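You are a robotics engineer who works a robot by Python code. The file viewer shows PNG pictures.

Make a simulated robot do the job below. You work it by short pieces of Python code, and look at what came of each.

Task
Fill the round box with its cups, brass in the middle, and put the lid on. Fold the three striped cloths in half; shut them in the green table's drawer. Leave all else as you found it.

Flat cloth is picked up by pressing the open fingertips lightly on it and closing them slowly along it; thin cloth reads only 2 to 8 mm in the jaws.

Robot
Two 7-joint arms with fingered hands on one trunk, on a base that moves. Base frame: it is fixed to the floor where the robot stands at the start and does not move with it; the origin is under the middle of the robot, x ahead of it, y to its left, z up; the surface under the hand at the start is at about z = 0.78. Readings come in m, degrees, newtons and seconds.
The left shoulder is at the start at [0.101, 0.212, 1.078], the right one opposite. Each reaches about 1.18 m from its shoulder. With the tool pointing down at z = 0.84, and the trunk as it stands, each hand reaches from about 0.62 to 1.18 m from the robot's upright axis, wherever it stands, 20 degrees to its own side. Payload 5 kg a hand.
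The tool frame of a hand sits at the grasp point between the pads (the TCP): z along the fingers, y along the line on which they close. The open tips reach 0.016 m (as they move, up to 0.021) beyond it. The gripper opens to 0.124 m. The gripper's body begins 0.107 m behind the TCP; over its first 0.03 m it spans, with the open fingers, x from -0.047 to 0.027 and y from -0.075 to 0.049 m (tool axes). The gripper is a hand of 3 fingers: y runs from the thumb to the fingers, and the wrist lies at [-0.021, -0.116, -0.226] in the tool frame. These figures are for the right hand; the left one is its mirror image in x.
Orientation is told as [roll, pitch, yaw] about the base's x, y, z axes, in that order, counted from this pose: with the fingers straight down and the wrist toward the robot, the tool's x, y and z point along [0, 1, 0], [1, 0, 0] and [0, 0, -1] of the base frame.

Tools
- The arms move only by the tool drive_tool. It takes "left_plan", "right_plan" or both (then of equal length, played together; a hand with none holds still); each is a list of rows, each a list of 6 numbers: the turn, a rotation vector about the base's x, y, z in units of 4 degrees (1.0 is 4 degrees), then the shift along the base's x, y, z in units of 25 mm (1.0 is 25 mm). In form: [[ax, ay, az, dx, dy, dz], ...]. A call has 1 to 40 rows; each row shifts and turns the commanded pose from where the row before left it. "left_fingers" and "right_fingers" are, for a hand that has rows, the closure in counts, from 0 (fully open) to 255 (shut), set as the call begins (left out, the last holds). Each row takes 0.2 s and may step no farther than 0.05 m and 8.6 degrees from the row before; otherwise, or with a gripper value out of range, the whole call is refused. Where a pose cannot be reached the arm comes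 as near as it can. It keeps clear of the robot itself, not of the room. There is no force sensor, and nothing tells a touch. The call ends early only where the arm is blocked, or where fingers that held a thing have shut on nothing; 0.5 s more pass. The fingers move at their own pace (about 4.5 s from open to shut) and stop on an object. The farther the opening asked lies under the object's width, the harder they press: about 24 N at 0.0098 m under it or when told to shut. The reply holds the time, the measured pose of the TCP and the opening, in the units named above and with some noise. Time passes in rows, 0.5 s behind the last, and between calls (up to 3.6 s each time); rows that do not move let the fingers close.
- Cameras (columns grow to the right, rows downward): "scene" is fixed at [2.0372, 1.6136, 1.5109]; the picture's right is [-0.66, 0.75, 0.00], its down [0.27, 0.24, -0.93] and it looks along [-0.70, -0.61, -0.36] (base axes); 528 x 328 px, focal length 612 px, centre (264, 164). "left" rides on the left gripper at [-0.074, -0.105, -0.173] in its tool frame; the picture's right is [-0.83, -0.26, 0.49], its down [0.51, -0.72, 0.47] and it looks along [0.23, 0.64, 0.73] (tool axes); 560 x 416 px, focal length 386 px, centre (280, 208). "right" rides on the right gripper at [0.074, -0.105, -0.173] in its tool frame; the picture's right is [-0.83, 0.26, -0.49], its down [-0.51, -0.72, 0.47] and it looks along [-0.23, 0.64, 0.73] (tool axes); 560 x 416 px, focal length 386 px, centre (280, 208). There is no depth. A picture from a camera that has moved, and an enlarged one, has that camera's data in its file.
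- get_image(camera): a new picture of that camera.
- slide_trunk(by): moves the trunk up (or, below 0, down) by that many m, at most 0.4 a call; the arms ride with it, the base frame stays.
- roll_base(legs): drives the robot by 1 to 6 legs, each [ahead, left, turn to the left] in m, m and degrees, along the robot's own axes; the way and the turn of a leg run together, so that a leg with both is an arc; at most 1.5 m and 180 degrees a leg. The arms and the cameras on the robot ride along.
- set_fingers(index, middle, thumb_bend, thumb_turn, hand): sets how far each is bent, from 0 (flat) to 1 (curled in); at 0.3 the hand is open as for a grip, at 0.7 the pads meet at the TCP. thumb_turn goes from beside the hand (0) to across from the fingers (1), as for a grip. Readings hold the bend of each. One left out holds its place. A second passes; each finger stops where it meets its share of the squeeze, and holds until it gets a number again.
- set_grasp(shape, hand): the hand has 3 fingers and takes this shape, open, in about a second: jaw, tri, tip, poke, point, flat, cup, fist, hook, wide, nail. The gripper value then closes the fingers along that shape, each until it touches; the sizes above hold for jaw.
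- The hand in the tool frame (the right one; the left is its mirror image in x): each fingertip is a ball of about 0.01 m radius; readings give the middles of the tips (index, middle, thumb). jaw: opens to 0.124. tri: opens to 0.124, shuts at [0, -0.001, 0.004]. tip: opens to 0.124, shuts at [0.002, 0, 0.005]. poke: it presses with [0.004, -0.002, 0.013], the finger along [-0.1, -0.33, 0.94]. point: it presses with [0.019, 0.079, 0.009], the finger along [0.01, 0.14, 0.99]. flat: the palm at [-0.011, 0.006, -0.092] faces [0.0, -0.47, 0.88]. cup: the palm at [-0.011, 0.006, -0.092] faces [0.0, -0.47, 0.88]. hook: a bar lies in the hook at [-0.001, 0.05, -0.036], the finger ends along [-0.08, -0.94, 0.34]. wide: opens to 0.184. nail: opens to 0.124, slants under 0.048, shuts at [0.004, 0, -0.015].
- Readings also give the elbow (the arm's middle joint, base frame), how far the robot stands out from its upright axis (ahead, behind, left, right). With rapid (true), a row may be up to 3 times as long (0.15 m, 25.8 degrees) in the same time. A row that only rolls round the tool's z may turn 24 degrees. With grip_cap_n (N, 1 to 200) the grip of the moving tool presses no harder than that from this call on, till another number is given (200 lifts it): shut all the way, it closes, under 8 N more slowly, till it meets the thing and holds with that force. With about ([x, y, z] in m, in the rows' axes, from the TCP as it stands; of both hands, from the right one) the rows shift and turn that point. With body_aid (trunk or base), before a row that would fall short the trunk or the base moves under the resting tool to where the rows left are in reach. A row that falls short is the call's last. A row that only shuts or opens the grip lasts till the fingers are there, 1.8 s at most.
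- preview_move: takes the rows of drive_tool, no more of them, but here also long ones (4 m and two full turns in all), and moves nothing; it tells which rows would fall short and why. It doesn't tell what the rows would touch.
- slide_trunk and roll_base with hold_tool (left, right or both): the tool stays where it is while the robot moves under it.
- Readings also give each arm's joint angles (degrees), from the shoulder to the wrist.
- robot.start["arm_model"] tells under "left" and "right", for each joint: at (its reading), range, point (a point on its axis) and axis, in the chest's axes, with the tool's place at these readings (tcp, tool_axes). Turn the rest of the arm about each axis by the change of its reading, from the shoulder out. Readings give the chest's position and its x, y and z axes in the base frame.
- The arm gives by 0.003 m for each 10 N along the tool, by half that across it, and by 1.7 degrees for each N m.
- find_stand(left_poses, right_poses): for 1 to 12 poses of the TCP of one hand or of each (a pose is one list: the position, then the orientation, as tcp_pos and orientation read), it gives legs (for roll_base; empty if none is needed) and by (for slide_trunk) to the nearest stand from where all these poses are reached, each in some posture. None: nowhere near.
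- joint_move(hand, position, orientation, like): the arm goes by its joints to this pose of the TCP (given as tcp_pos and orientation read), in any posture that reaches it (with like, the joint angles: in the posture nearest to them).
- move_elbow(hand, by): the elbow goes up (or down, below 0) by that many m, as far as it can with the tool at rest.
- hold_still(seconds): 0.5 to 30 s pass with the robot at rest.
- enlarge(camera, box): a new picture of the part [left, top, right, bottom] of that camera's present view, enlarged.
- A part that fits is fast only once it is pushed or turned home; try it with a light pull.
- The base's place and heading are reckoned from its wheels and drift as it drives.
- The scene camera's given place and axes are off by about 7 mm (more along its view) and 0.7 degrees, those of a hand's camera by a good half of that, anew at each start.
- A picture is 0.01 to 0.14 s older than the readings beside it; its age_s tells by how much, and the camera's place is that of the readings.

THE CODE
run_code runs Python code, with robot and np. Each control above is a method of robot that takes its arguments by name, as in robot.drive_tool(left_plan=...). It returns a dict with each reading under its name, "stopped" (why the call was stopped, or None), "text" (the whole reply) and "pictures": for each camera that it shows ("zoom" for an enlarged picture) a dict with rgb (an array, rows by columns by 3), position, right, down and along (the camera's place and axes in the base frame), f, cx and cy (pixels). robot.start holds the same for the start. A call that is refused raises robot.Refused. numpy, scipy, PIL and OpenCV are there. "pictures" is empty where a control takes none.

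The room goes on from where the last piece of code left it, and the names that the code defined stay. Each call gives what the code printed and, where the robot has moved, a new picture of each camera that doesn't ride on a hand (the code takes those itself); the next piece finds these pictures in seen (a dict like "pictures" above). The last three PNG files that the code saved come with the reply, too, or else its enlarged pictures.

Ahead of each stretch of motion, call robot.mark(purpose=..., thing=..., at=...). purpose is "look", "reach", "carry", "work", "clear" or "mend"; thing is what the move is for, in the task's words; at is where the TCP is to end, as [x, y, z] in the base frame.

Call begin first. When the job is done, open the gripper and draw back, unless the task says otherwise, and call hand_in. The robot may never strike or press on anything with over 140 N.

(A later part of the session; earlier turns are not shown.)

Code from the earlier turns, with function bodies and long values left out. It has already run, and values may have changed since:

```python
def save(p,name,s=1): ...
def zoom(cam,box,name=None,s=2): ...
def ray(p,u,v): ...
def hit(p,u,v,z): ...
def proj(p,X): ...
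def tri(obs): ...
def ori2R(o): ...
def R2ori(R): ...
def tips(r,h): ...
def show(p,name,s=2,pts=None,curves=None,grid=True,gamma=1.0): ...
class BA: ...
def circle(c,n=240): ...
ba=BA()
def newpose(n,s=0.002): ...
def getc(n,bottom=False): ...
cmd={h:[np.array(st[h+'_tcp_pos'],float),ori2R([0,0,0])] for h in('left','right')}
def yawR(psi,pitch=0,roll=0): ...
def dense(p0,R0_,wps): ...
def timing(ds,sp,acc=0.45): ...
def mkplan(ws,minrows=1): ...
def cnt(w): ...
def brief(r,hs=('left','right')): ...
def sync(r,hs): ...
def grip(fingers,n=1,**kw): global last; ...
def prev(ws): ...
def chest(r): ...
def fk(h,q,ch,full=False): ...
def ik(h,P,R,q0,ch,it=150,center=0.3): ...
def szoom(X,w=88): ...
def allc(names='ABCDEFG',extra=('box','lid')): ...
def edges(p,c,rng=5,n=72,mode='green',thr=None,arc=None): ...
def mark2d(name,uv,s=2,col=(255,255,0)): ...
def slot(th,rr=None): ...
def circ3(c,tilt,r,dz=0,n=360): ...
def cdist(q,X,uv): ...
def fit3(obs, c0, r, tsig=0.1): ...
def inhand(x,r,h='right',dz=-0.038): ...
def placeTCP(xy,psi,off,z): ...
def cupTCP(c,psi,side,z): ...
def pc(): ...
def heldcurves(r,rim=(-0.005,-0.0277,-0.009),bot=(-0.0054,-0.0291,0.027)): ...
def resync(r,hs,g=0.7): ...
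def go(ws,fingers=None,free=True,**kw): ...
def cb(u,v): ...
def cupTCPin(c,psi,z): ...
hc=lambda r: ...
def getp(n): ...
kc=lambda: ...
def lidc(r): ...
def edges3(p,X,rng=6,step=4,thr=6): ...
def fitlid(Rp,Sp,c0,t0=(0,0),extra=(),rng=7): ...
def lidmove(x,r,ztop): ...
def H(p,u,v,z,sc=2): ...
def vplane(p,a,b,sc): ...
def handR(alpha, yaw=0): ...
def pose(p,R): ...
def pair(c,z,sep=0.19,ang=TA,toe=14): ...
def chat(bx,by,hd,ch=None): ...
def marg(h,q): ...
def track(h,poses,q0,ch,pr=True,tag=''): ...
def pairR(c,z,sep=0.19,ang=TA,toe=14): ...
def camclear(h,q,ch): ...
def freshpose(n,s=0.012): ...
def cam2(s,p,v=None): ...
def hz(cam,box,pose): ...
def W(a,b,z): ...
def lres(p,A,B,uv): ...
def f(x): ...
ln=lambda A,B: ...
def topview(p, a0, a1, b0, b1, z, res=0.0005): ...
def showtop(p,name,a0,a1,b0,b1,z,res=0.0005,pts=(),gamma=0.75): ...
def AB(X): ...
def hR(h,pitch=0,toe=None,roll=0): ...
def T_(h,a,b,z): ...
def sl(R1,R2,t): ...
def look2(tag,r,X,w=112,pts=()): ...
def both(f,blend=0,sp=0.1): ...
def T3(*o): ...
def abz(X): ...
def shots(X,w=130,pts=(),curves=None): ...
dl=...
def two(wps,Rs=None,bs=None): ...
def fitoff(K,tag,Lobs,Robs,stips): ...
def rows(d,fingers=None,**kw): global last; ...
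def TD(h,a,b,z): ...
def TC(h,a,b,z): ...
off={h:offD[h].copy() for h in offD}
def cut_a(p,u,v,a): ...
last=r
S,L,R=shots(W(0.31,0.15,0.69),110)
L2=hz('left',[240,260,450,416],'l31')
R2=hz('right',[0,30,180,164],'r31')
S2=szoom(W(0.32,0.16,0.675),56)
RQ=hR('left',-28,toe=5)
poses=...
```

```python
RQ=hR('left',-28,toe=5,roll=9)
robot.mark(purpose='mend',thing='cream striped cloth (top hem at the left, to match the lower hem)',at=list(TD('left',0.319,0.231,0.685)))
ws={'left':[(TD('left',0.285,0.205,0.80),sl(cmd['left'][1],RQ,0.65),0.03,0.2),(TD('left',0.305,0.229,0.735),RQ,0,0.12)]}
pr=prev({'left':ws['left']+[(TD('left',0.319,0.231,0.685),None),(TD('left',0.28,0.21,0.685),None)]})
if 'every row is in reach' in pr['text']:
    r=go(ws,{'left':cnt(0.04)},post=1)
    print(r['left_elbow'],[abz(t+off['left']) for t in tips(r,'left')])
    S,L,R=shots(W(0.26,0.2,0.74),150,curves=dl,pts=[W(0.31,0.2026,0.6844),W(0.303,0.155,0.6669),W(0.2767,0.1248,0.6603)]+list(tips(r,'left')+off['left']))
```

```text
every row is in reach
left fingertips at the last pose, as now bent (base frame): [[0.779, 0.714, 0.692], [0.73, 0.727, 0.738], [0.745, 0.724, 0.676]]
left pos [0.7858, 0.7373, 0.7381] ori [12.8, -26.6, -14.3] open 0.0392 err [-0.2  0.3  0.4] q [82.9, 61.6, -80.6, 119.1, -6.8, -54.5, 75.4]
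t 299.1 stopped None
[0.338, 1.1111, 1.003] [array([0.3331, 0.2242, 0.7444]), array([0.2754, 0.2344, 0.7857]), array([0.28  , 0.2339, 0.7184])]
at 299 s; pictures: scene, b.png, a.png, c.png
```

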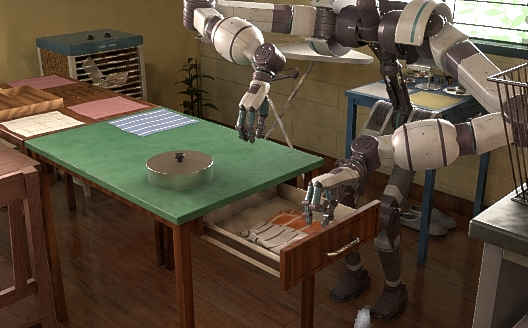

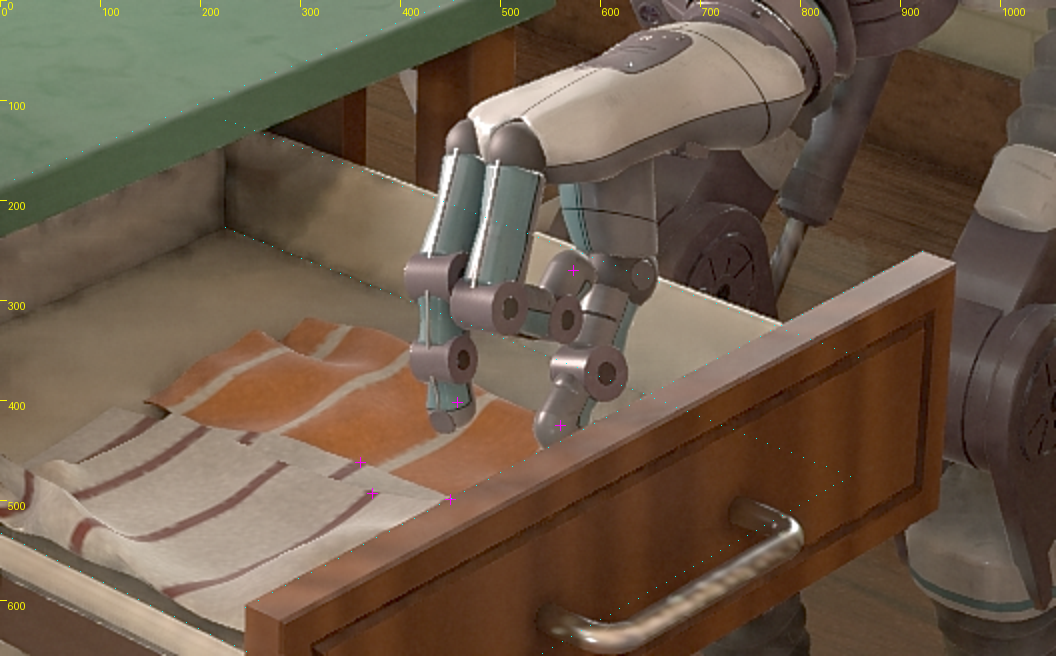

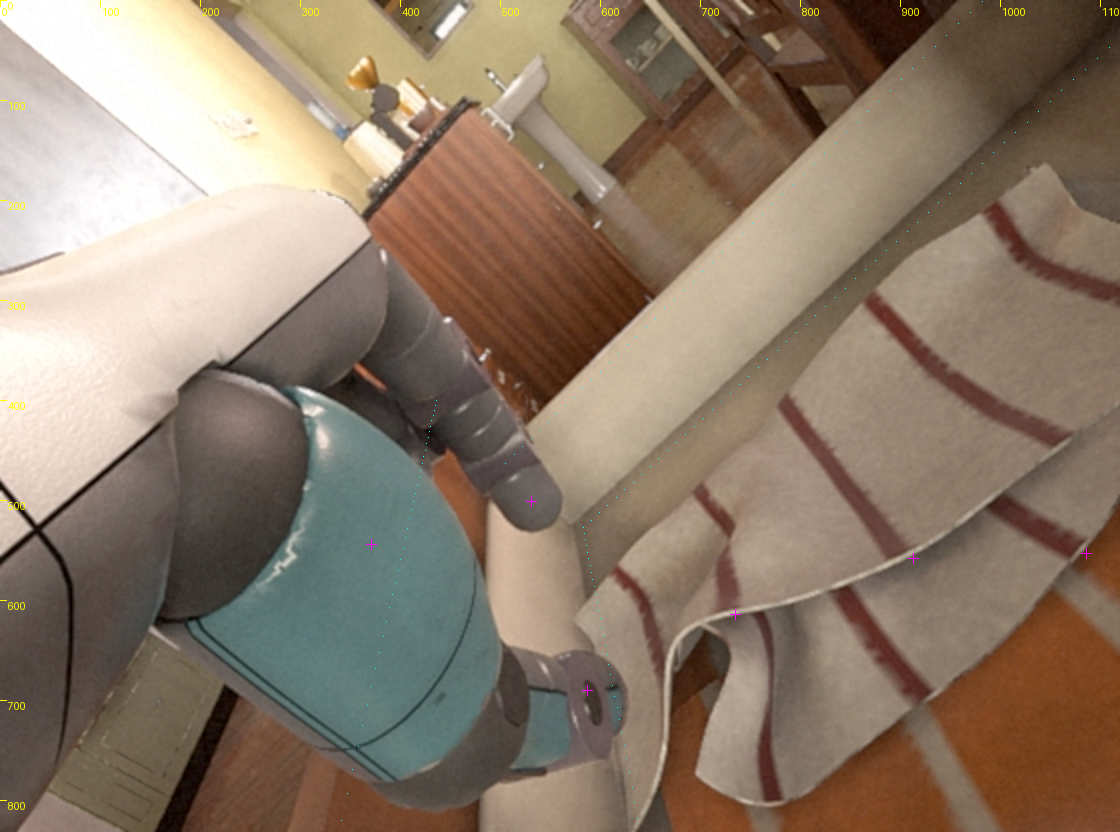

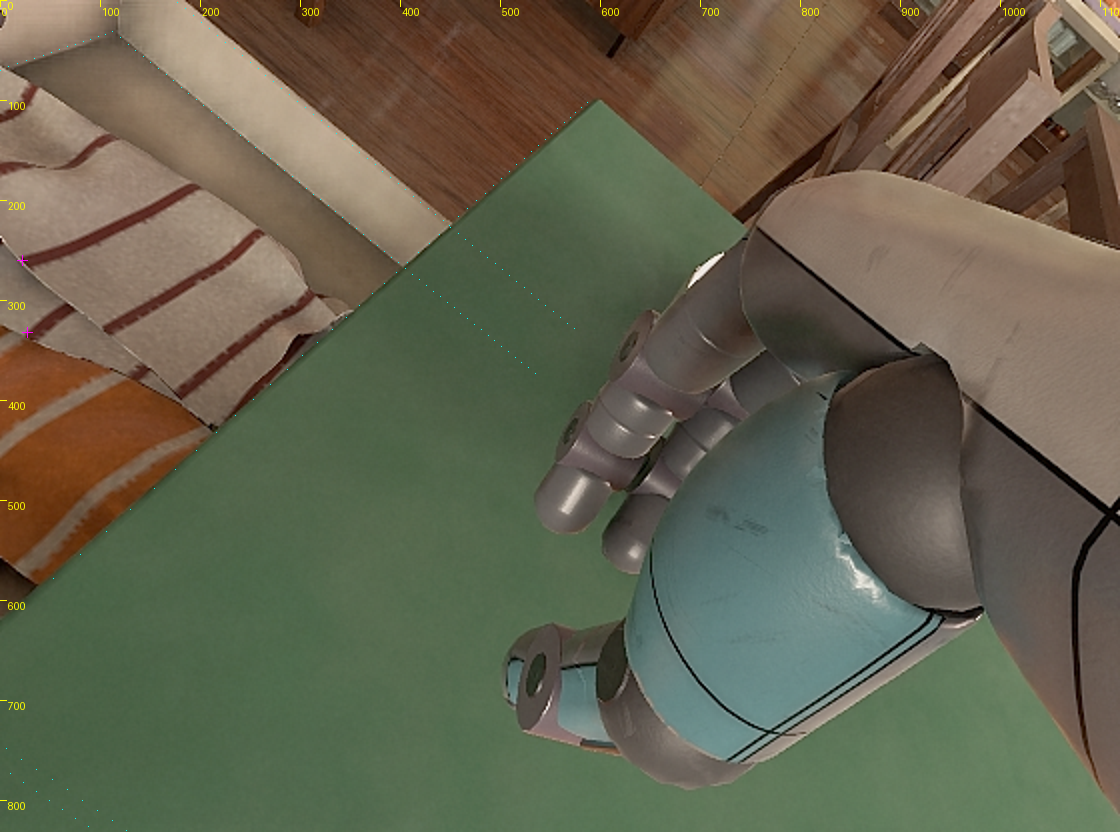

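```python
def curve3(p1,c1,p2,c2):
    c2=np.array(c2,float); t=np.linspace(0,len(c2)-1,150); d=np.c_[np.interp(t,range(len(c2)),c2[:,0]),np.interp(t,range(len(c2)),c2[:,1])]
    for u,v in c1:
        best=min(((T3((p1,u,v),(p2,*q)),q) for q in d),key=lambda x:x[0][1].sum()); print((u,v),np.round(best[1]),abz(best[0][0]),best[0][1])
curve3(L2,[(440,515),(375,578),(345,622),(325,670),(323,715),(335,765),(355,828)],L,[(860,578),(790,603),(735,613),(700,622),(680,637),(668,670),(666,720),(660,770),(640,825)])
print('bottom side edge')
curve3(L2,[(360,625),(420,625),(462,660),(480,720),(520,828)],L,[(700,626),(722,638),(731,665),(716,705),(702,740),(696,773)])
print('bot s1',T3((L2,592,805),(L,772,800)), abz(T3((L2,592,805),(L,772,800))[0]))
print([abz(H(L,696,773,z)) for z in (0.665,0.67,0.675,0.68)])
L3=hz('left',[270,270,420,381],'l31'); show(ba.cam(L3),'a.png',gamma=0.6)
```

```text
(440, 515) [786. 604.] [0.3038 0.1889 0.6813] [0.1 0.1]
(375, 578) [730. 614.] [0.308  0.2031 0.6873] [0. 0.]
(345, 622) [698. 624.] [0.308  0.2114 0.6919] [0. 0.]
(325, 670) [678. 641.] [0.3089 0.2198 0.6908] [0.1 0.1]
(323, 715) [670. 664.] [0.3082 0.2267 0.687 ] [0. 0.]
(335, 765) [667. 694.] [0.3054 0.2333 0.6819] [0. 0.]
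(355, 828) [665. 731.] [0.301  0.2412 0.6757] [0. 0.]
bottom side edge
(360, 625) [723. 640.] [0.3119 0.2116 0.679 ] [0. 0.]
(420, 625) [724. 644.] [0.295  0.2065 0.6912] [0. 0.]
(462, 660) [729. 671.] [0.2861 0.2084 0.6908] [0.1 0.1]
(480, 720) [716. 706.] [0.2798 0.2155 0.6904] [0. 0.]
(520, 828) [696. 771.] [0.2681 0.227  0.689 ] [0. 0.]
bot s1 (array([0.75  , 0.7239, 0.6685]), array([0.4, 0.4])) [0.2665 0.2204 0.6685]
[array([0.2922, 0.2409, 0.665 ]), array([0.2871, 0.2381, 0.67  ]), array([0.2819, 0.2352, 0.675 ]), array([0.2768, 0.2324, 0.68  ])]
at 299 s; pictures: a.png
```

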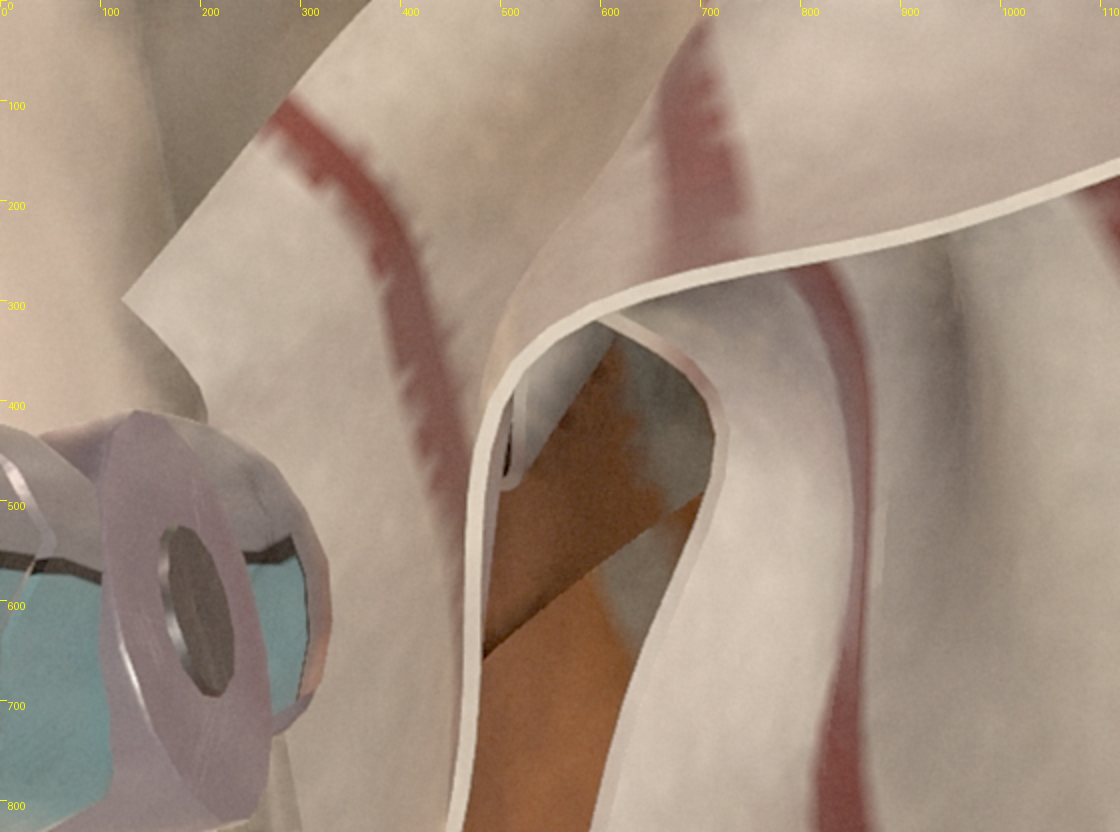

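```python
r=go({'left':[(TD('left',0.305,0.232,0.70),None,0.005,0.06),(TD('left',0.309,0.232,0.6895),None,0,0.03)]})
print([abz(t+off['left']) for t in tips(r,'left')])
d=(W(0.317,0.232,0.684)-W(0.309,0.232,0.6895))
r=rows({'left':[d/7]*7+[[0,0,0]]*2},{'left':255})
print([abz(t+off['left']) for t in tips(r,'left')])
L3=hz('left',[200,220,460,413],'l31'); show(ba.cam(L3),'a.png',gamma=0.6)
S=szoom(W(0.31,0.17,0.69),80); show(ba.cam(S),'b.png',gamma=0.6)
```

```text
left pos [0.79, 0.7399, 0.6916] ori [12.9, -26.5, -14.4] open 0.0392 err [-0.2  0.2 -0.6] q [79.9, 59.6, -81.5, 114.5, -12.0, -52.1, 78.8]
t 300.7 stopped None
[array([0.3371, 0.227 , 0.6978]), array([0.2796, 0.2372, 0.7393]), array([0.284 , 0.2369, 0.6719])]
left pos [0.7978, 0.7395, 0.6864] ori [12.9, -26.5, -13.9] open 0.0 err [-0.2  0.2  0.1] q [79.7, 58.6, -81.2, 113.1, -11.9, -52.1, 78.8]
t 303.3 stopped None
   left [[-0.0039, 0.0096, 0.0057], [0.0126, -0.0044, -0.0629], [-0.0006, -0.0059, 0.004]] [0.65, 0.96, 0.7, 1.0]
[array([0.3275, 0.2277, 0.6822]), array([0.2843, 0.2363, 0.7391]), array([0.3133, 0.2332, 0.6775])]
at 303 s; pictures: scene, a.png, b.png
```

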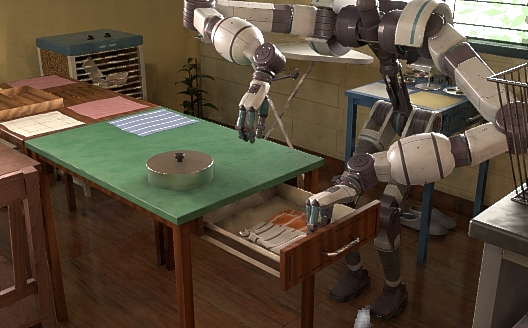

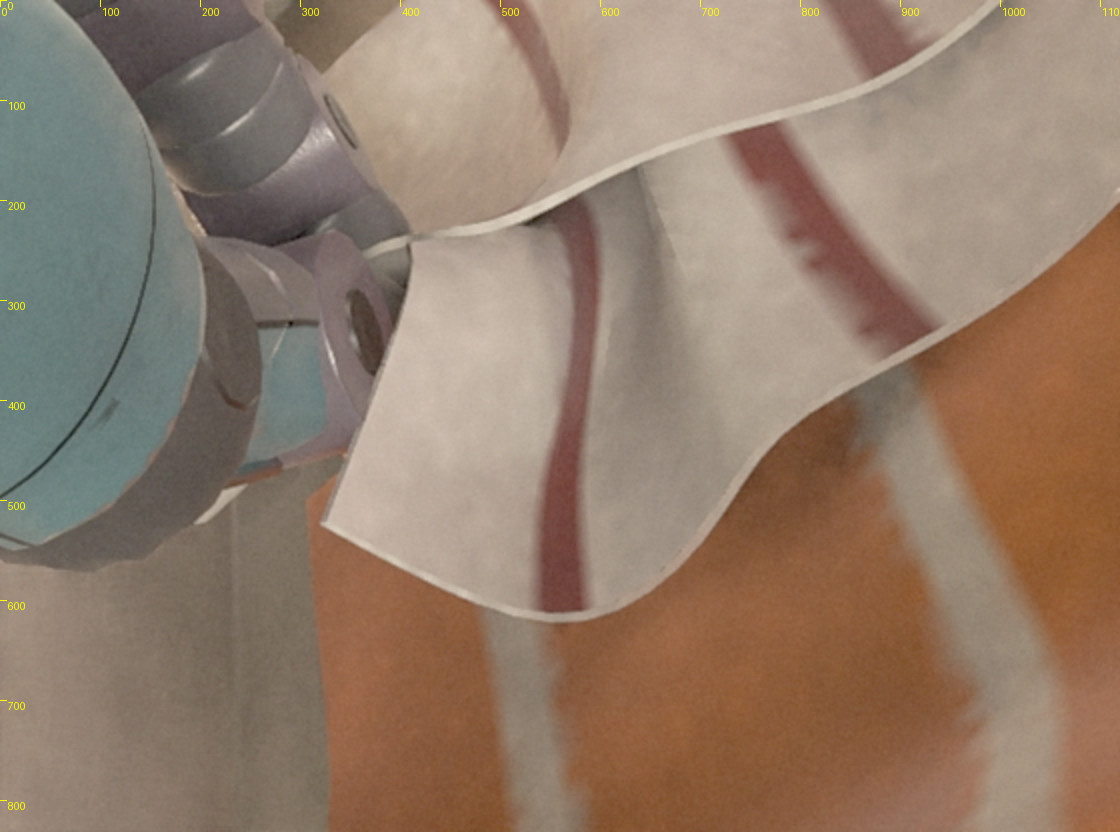

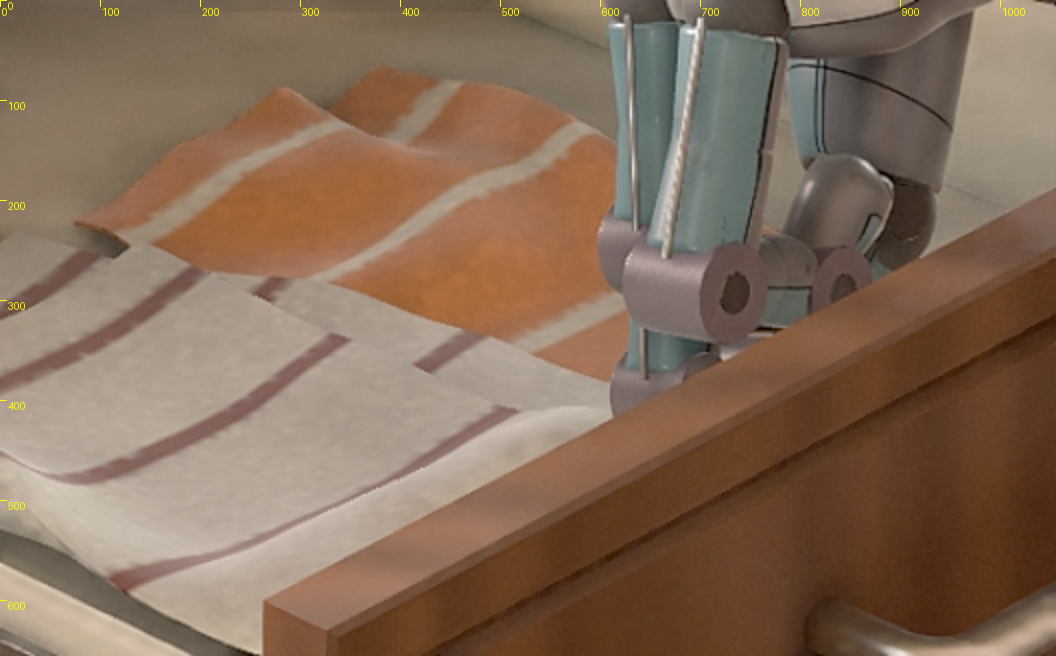

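```python
robot.mark(purpose='mend',thing='cream striped cloth (lay its top hem over the lower hem)',at=list(TD('left',0.283,0.21,0.686)))
r=go({'left':[(TD('left',0.312,0.233,0.716),None,0,0.04)]},post=2)
print(r['left_fingertips'],r['left_bend'])
L3=hz('left',[200,200,490,416],'l31'); show(ba.cam(L3),'a.png',gamma=0.6)
S=szoom(W(0.33,0.15,0.69),100); show(ba.cam(S),'b.png',gamma=0.6)
```

```text
left pos [0.7932, 0.7399, 0.7191] ori [12.9, -26.6, -13.9] open 0.0 err [-0.  -0.6  0.4] q [82.2, 60.5, -81.2, 116.6, -8.6, -53.6, 76.9]
t 304.9 stopped None
[[-0.0039, 0.0096, 0.0057], [0.0127, -0.0025, -0.0717], [-0.0006, -0.0059, 0.004]] [0.65, 1.0, 0.7, 1.0]
at 305 s; pictures: scene, a.png, b.png
```

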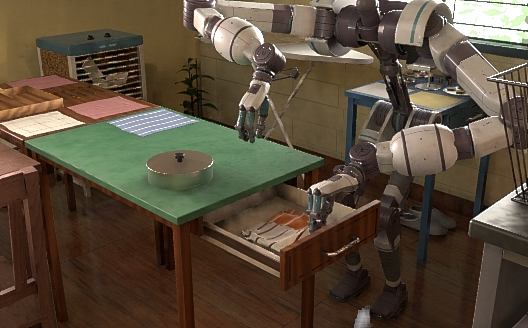

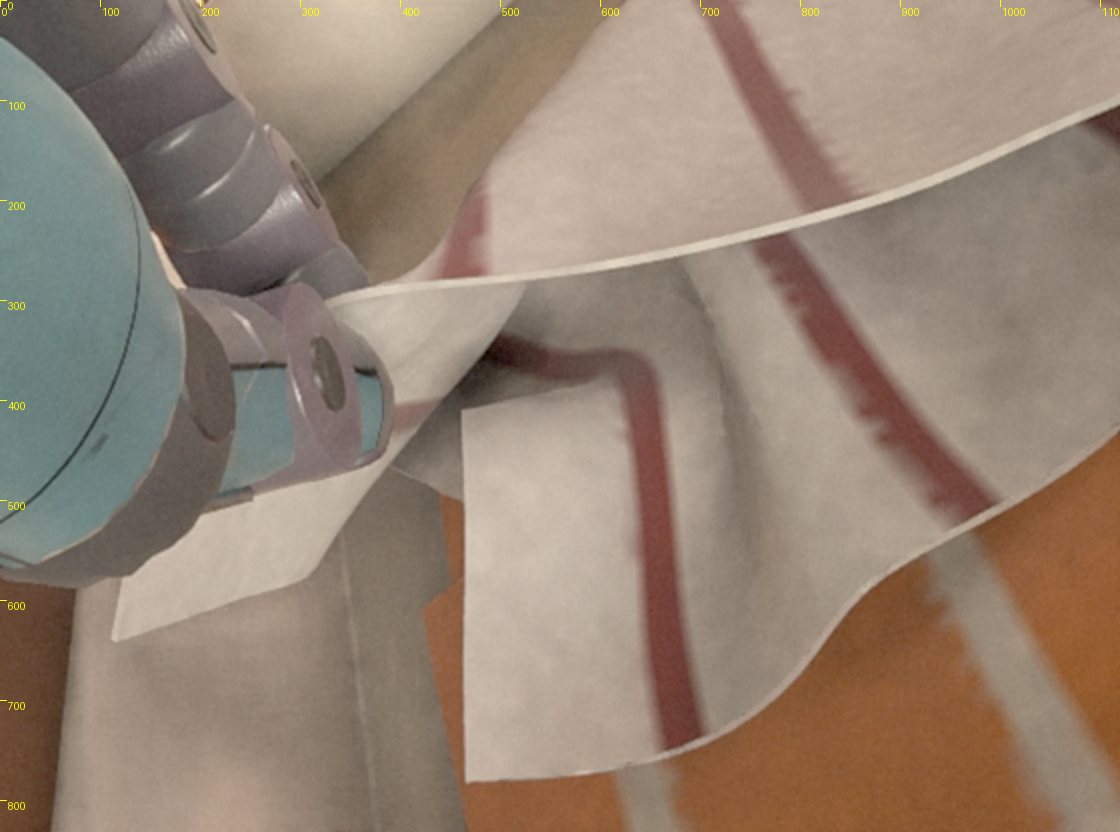

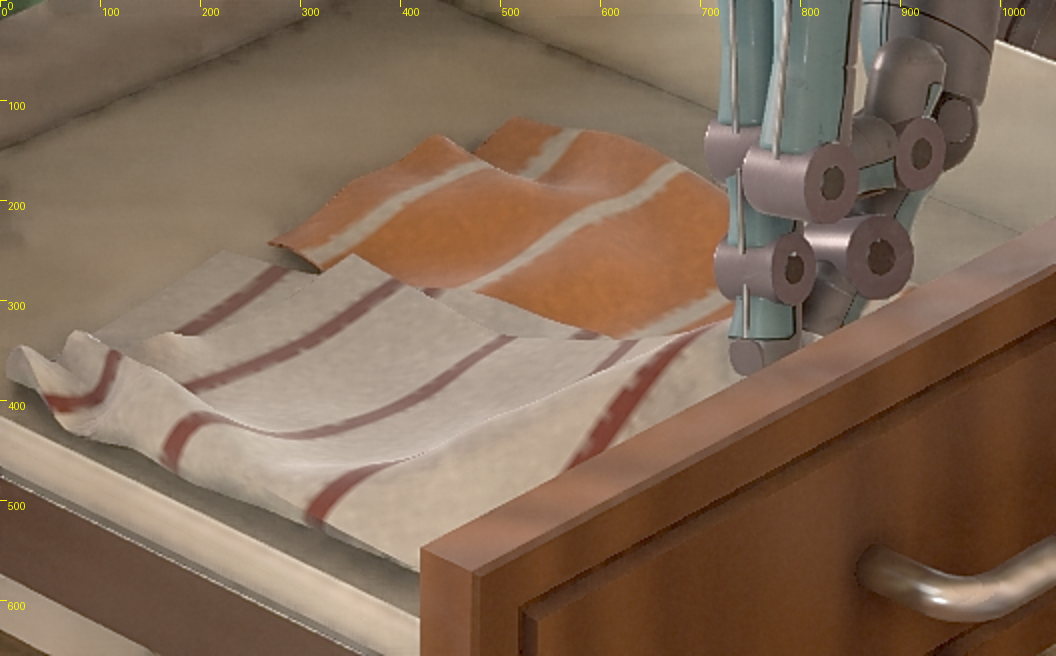

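```python
for z in (0.662,0.668,0.675): print(z,'corner',abz(H(L3,467,780,z)),'s1',abz(H(L3,683,742,z)),'s2',abz(H(L3,975,512,z)))
r=go({'left':[(TD('left',0.288,0.215,0.708),None,0.015,0.04),(TD('left',0.273,0.204,0.689),None,0,0.04)]},post=1)
L3=hz('left',None,'l31'); show(ba.cam(L3),'a.png',gamma=0.65)
S=szoom(W(0.33,0.13,0.69),110); show(ba.cam(S),'b.png',gamma=0.6)
R=hz('right',[0,20,240,198],'r31'); show(ba.cam(R),'c.png',gamma=0.7)
```

```text
0.662 corner [0.2858 0.2536 0.662 ] s1 [0.2693 0.2204 0.662 ] s2 [0.2706 0.1747 0.662 ]
0.668 corner [0.2795 0.2494 0.668 ] s1 [0.2637 0.2176 0.668 ] s2 [0.265  0.1737 0.668 ]
0.675 corner [0.2723 0.2445 0.675 ] s1 [0.2572 0.2143 0.675 ] s2 [0.2584 0.1726 0.675 ]
left pos [0.7523, 0.7139, 0.691] ori [12.9, -26.6, -13.9] open 0.0 err [-0.2 -0.2 -0.7] q [78.0, 59.2, -82.4, 119.4, -14.5, -58.0, 79.7]
t 307.0 stopped None
at 307 s; pictures: scene, a.png, b.png, c.png
```

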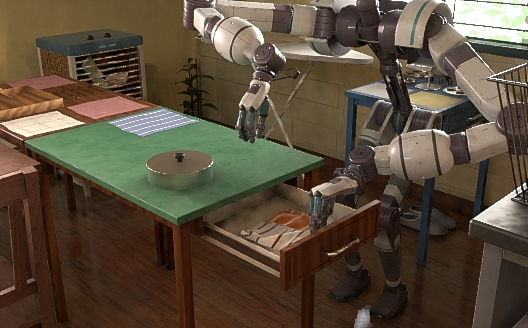

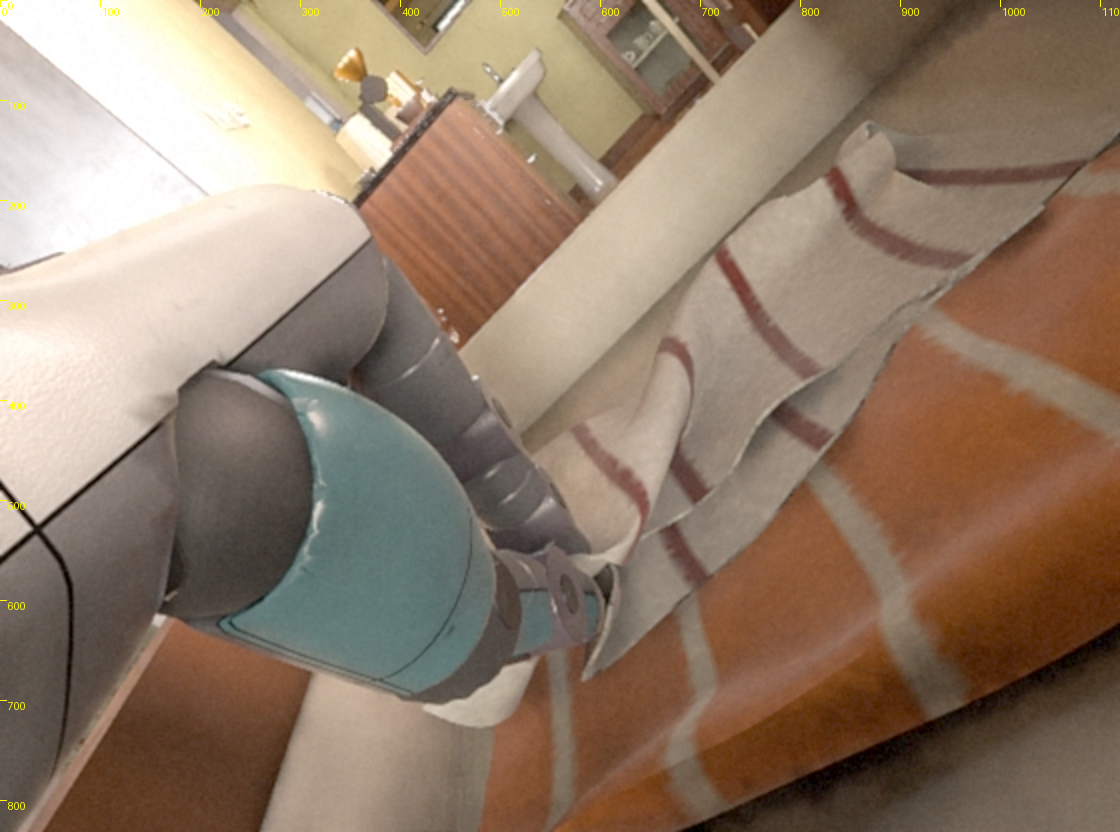

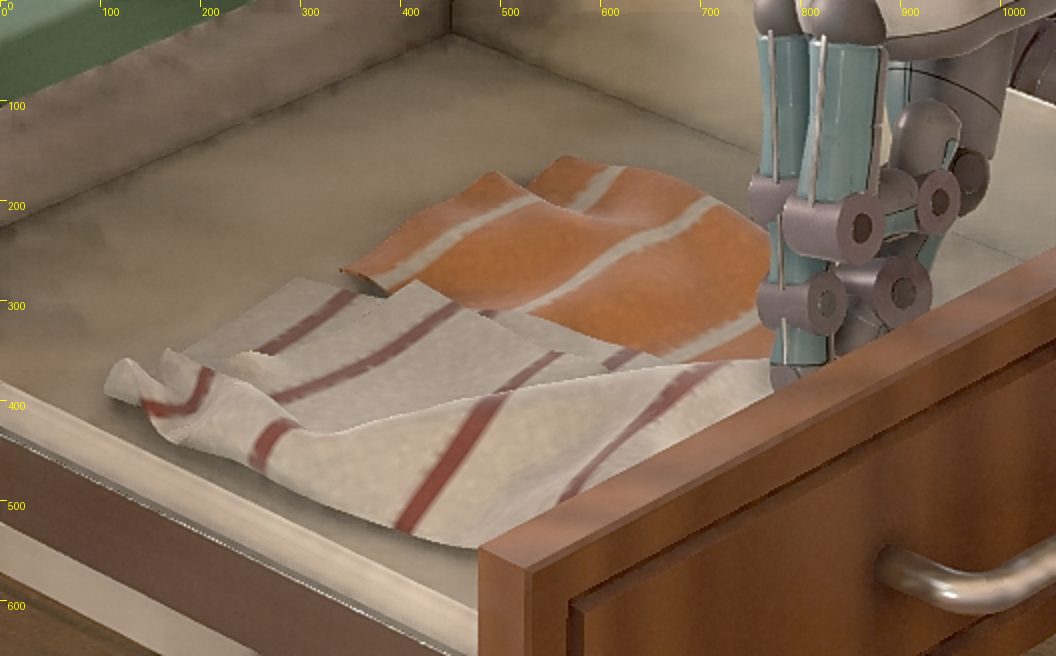

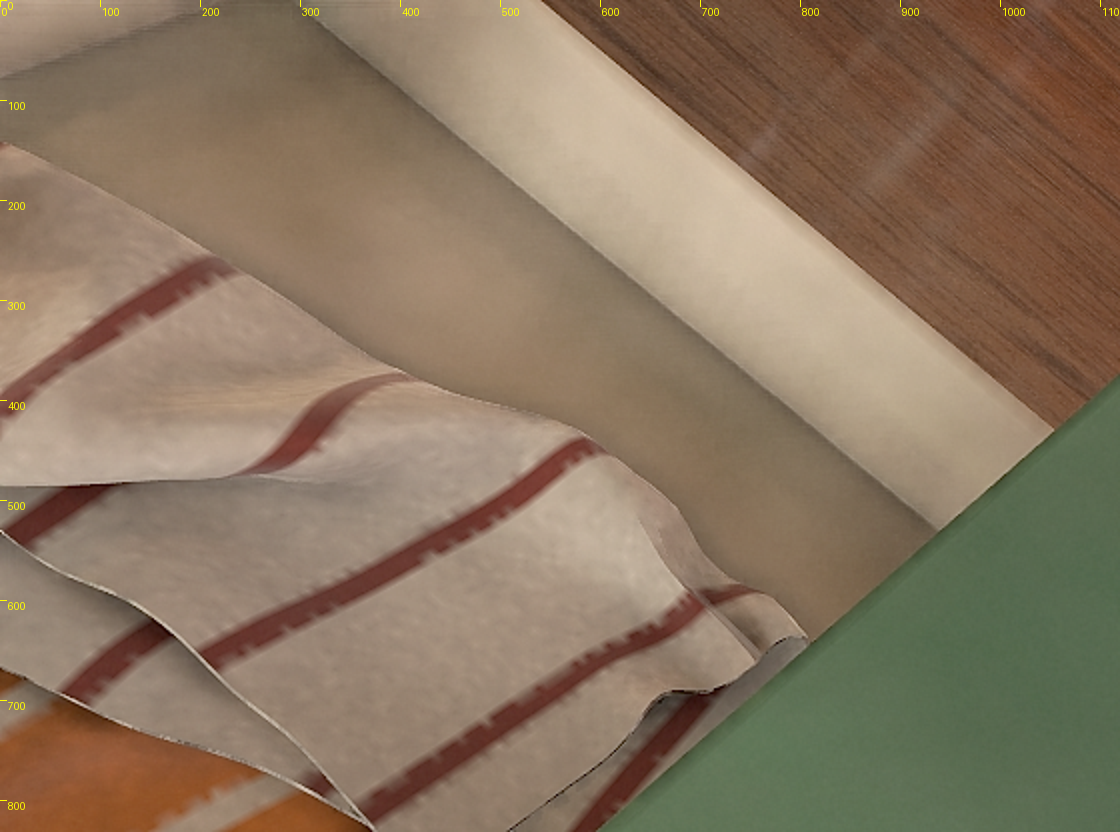

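```python
L4=hz('left',[200,220,420,383],'l31'); show(ba.cam(L4),'a.png',gamma=0.6)
showtop(L3,'c.png',0.15,0.48,-0.04,0.29,0.664)
S2=szoom(W(0.31,0.16,0.68),60); show(ba.cam(S2),'b.png',gamma=0.55)
print([abz(t+off['left']) for t in tips(r,'left')])
```

```text
[array([0.2837, 0.1993, 0.6869]), array([0.238 , 0.2065, 0.7522]), array([0.2695, 0.2048, 0.6821])]
at 307 s; pictures: a.png, c.png, b.png
```

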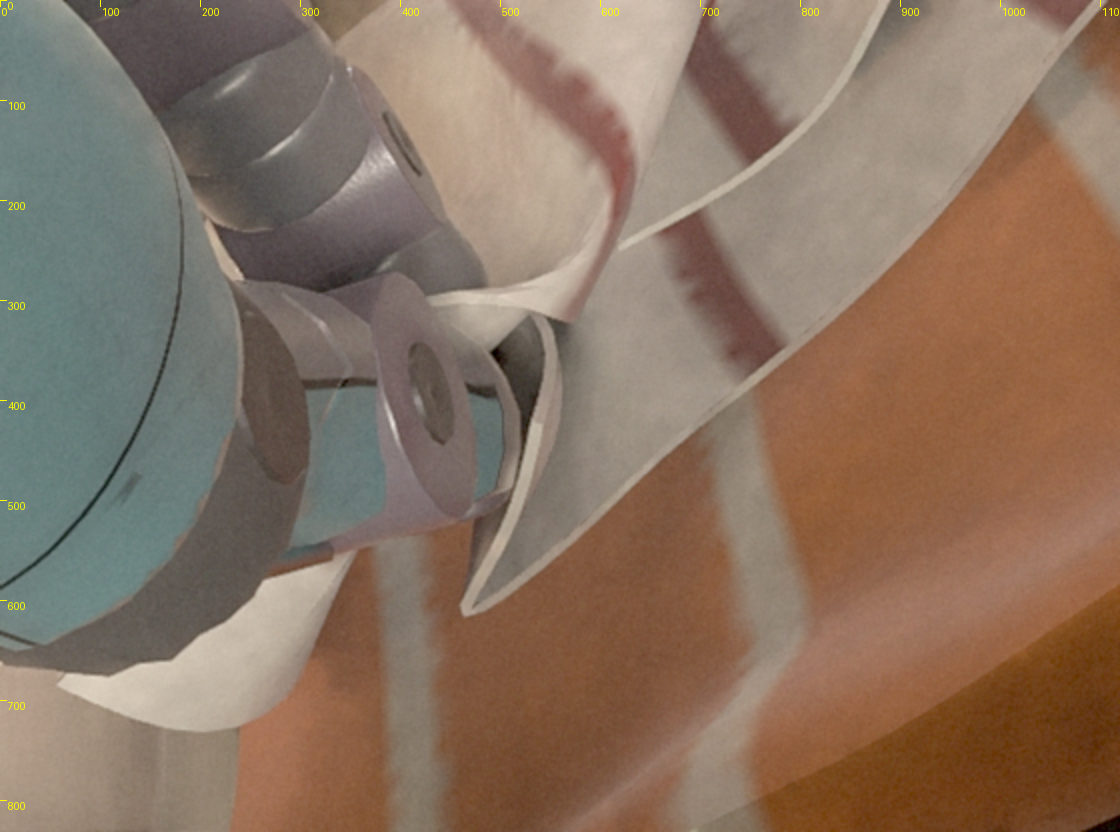

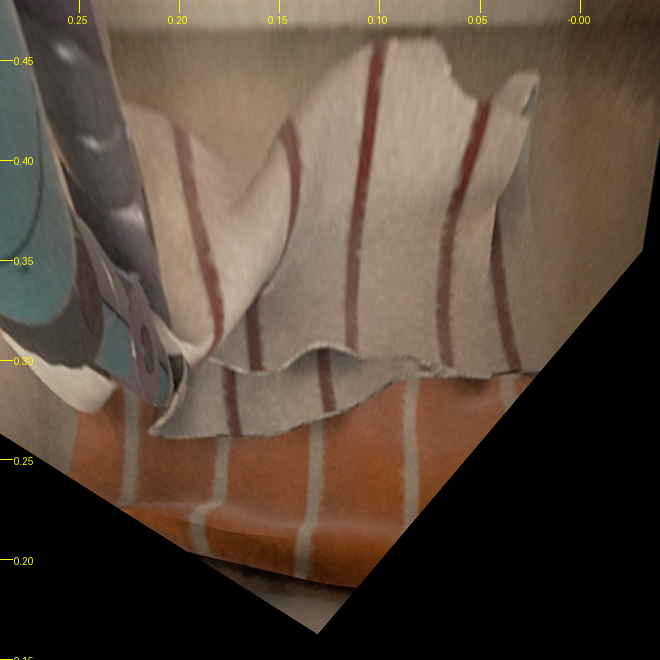

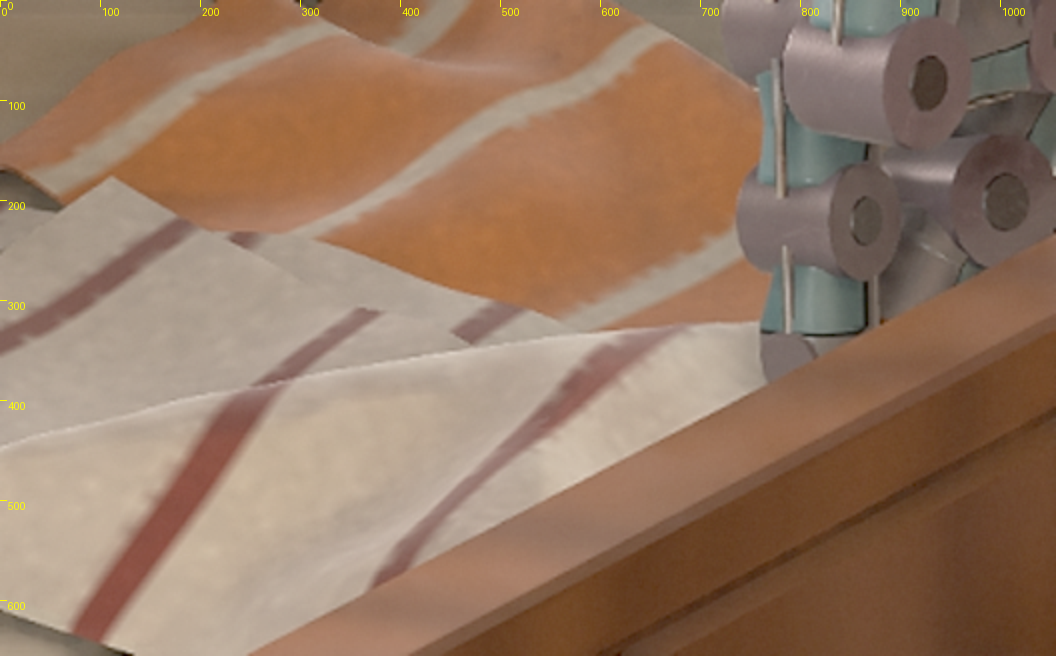

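```python
def parts(h,p,R_):
    sx=1 if h=='right' else -1
    P={'cam':[0.074*sx,-0.105,-0.173],'wrist':[-0.021*sx,-0.116,-0.226],'thenar_out':[-0.037*sx,-0.06,-0.13],'knuck_out':[-0.037*sx,0.04,-0.09]}
    return {k:np.round(abz(p+off[h]+R_@np.array(v)),3) for k,v in P.items()}
RL2=hR('left',-28,toe=10,roll=-3); RR2=hR('right',-22,toe=4,roll=-6)
pL=TD('left',0.355,0.207,0.78); pR=TD('right',0.262,0.07,0.755)
print(parts('left',pL,RL2)); print(parts('right',pR,RR2)); print(parts('right',TD('right',0.31,0.075,0.69),RR2)); print(parts('right',TD('right',0.30,0.047,0.685),RR2)); print(parts('left',TD('left',0.28,0.21,0.69),RL2))
_=track('right',[(TD('right',0.24,0.03,0.85),sl(cmd['right'][1],RR2,0.6)),(pR,RR2),(TD('right',0.31,0.075,0.69),RR2),(TD('right',0.29,0.047,0.685),RR2)],last['right_joint angles'],chest(last))
_=prev({'left':[(TD('left',0.285,0.21,0.725),None),(pL,RL2),(pL,RL2),(TD('left',0.28,0.21,0.69),RL2)],
        'right':[(TD('right',0.24,0.03,0.85),sl(cmd['right'][1],RR2,0.6)),(pR,RR2),(TD('right',0.31,0.075,0.69),RR2),(TD('right',0.29,0.047,0.685),RR2)]})
```

```text
{'cam': array([0.171, 0.158, 0.881]), 'wrist': array([0.151, 0.256, 0.925]), 'thenar_out': array([0.248, 0.258, 0.868]), 'knuck_out': array([0.353, 0.242, 0.879])}
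{'cam': array([0.095, 0.149, 0.867]), 'wrist': array([0.071, 0.058, 0.924]), 'thenar_out': array([0.16 , 0.04 , 0.858]), 'knuck_out': array([0.268, 0.046, 0.857])}
{'cam': array([0.143, 0.154, 0.802]), 'wrist': array([0.119, 0.064, 0.859]), 'thenar_out': array([0.208, 0.044, 0.793]), 'knuck_out': array([0.316, 0.052, 0.792])}
{'cam': array([0.133, 0.126, 0.797]), 'wrist': array([0.109, 0.036, 0.854]), 'thenar_out': array([0.198, 0.016, 0.788]), 'knuck_out': array([0.306, 0.024, 0.787])}
{'cam': array([0.096, 0.161, 0.791]), 'wrist': array([0.076, 0.258, 0.835]), 'thenar_out': array([0.172, 0.262, 0.778]), 'knuck_out': array([0.278, 0.245, 0.789])}
   right [0.71 0.54 0.85] [ 127   25 -111  124 -147   86  -76] e0.000 0 m17:j5 elbow [0.57 0.11 1.19]
   right [0.73 0.58 0.76] [ 124   13 -123  114 -158   89  -64] e0.000 0 m6:j5 elbow [0.6  0.21 1.15]
   right [0.78 0.58 0.69] [ 120   10 -127  103 -161   81  -62] e0.000 0 m3:j5 elbow [0.6  0.23 1.12]
   right [0.76 0.55 0.69] [ 120   12 -129  108 -162   83  -60] e0.000 0 m1:j5 elbow [0.6  0.21 1.13]
every row is in reach
left fingertips at the last pose, as now bent (base frame): [[0.77, 0.713, 0.692], [0.727, 0.738, 0.755], [0.756, 0.72, 0.687]]
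right fingertips at the last pose, as now bent (base frame): [[0.783, 0.563, 0.688], [0.784, 0.539, 0.691], [0.738, 0.552, 0.672]]
at 307 s; pictures: scene
```

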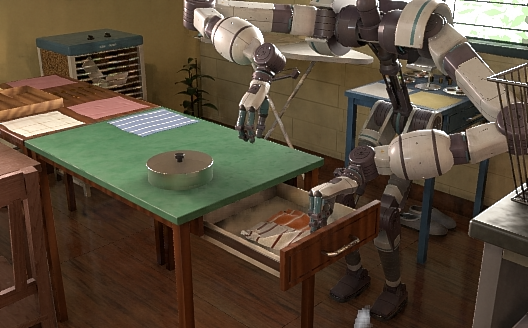

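```python
RL2=hR('left',-28,toe=15,roll=-2); RR2=hR('right',-22,toe=7,roll=-6)
pL=TD('left',0.352,0.209,0.778); pR=TD('right',0.262,0.072,0.755)
robot.mark(purpose='mend',thing='cream striped cloth (lift its top layer and take the hem at both ends)',at=list(TD('right',0.31,0.075,0.69)))
r=robot.set_grasp(shape='tip',hand='right'); last=r
ws={'left':[(TD('left',0.287,0.213,0.73),None,0.02,0.1),(pL,RL2,0,0.1)],
    'right':[(TD('right',0.24,0.045,0.855),sl(cmd['right'][1],RR2,0.6),0.02,0.2),(pR,RR2,0,0.12)]}
r=go(ws,{'right':cnt(0.04)},minrows=16,post=1)
print(r['left_fingertips'],r['right_fingertips'])
S,L,R=shots(W(0.33,0.13,0.72),120)
```

```text
left pos [0.8318, 0.7144, 0.7808] ori [5.6, -27.8, -19.5] open 0.0 err [0.2 0.3 0.1] q [89.6, 61.6, -80.8, 114.1, 3.4, -39.6, 71.8]
right pos [0.7332, 0.5808, 0.7554] ori [-9.2, -21.1, 6.2] open 0.0396 err [0.1 0.  0.1] q [118.2, 16.4, -117.5, 114.4, -162.3, 89.1, -72.1]
t 311.7 stopped None
[[-0.0039, 0.0096, 0.0057], [0.0127, -0.0025, -0.0717], [-0.0006, -0.0059, 0.004]] [[0.0011, 0.0301, 0.0046], [-0.0139, -0.0046, -0.0571], [-0.0005, -0.032, 0.0037]]
at 312 s; pictures: scene, b.png, a.png, c.png
```

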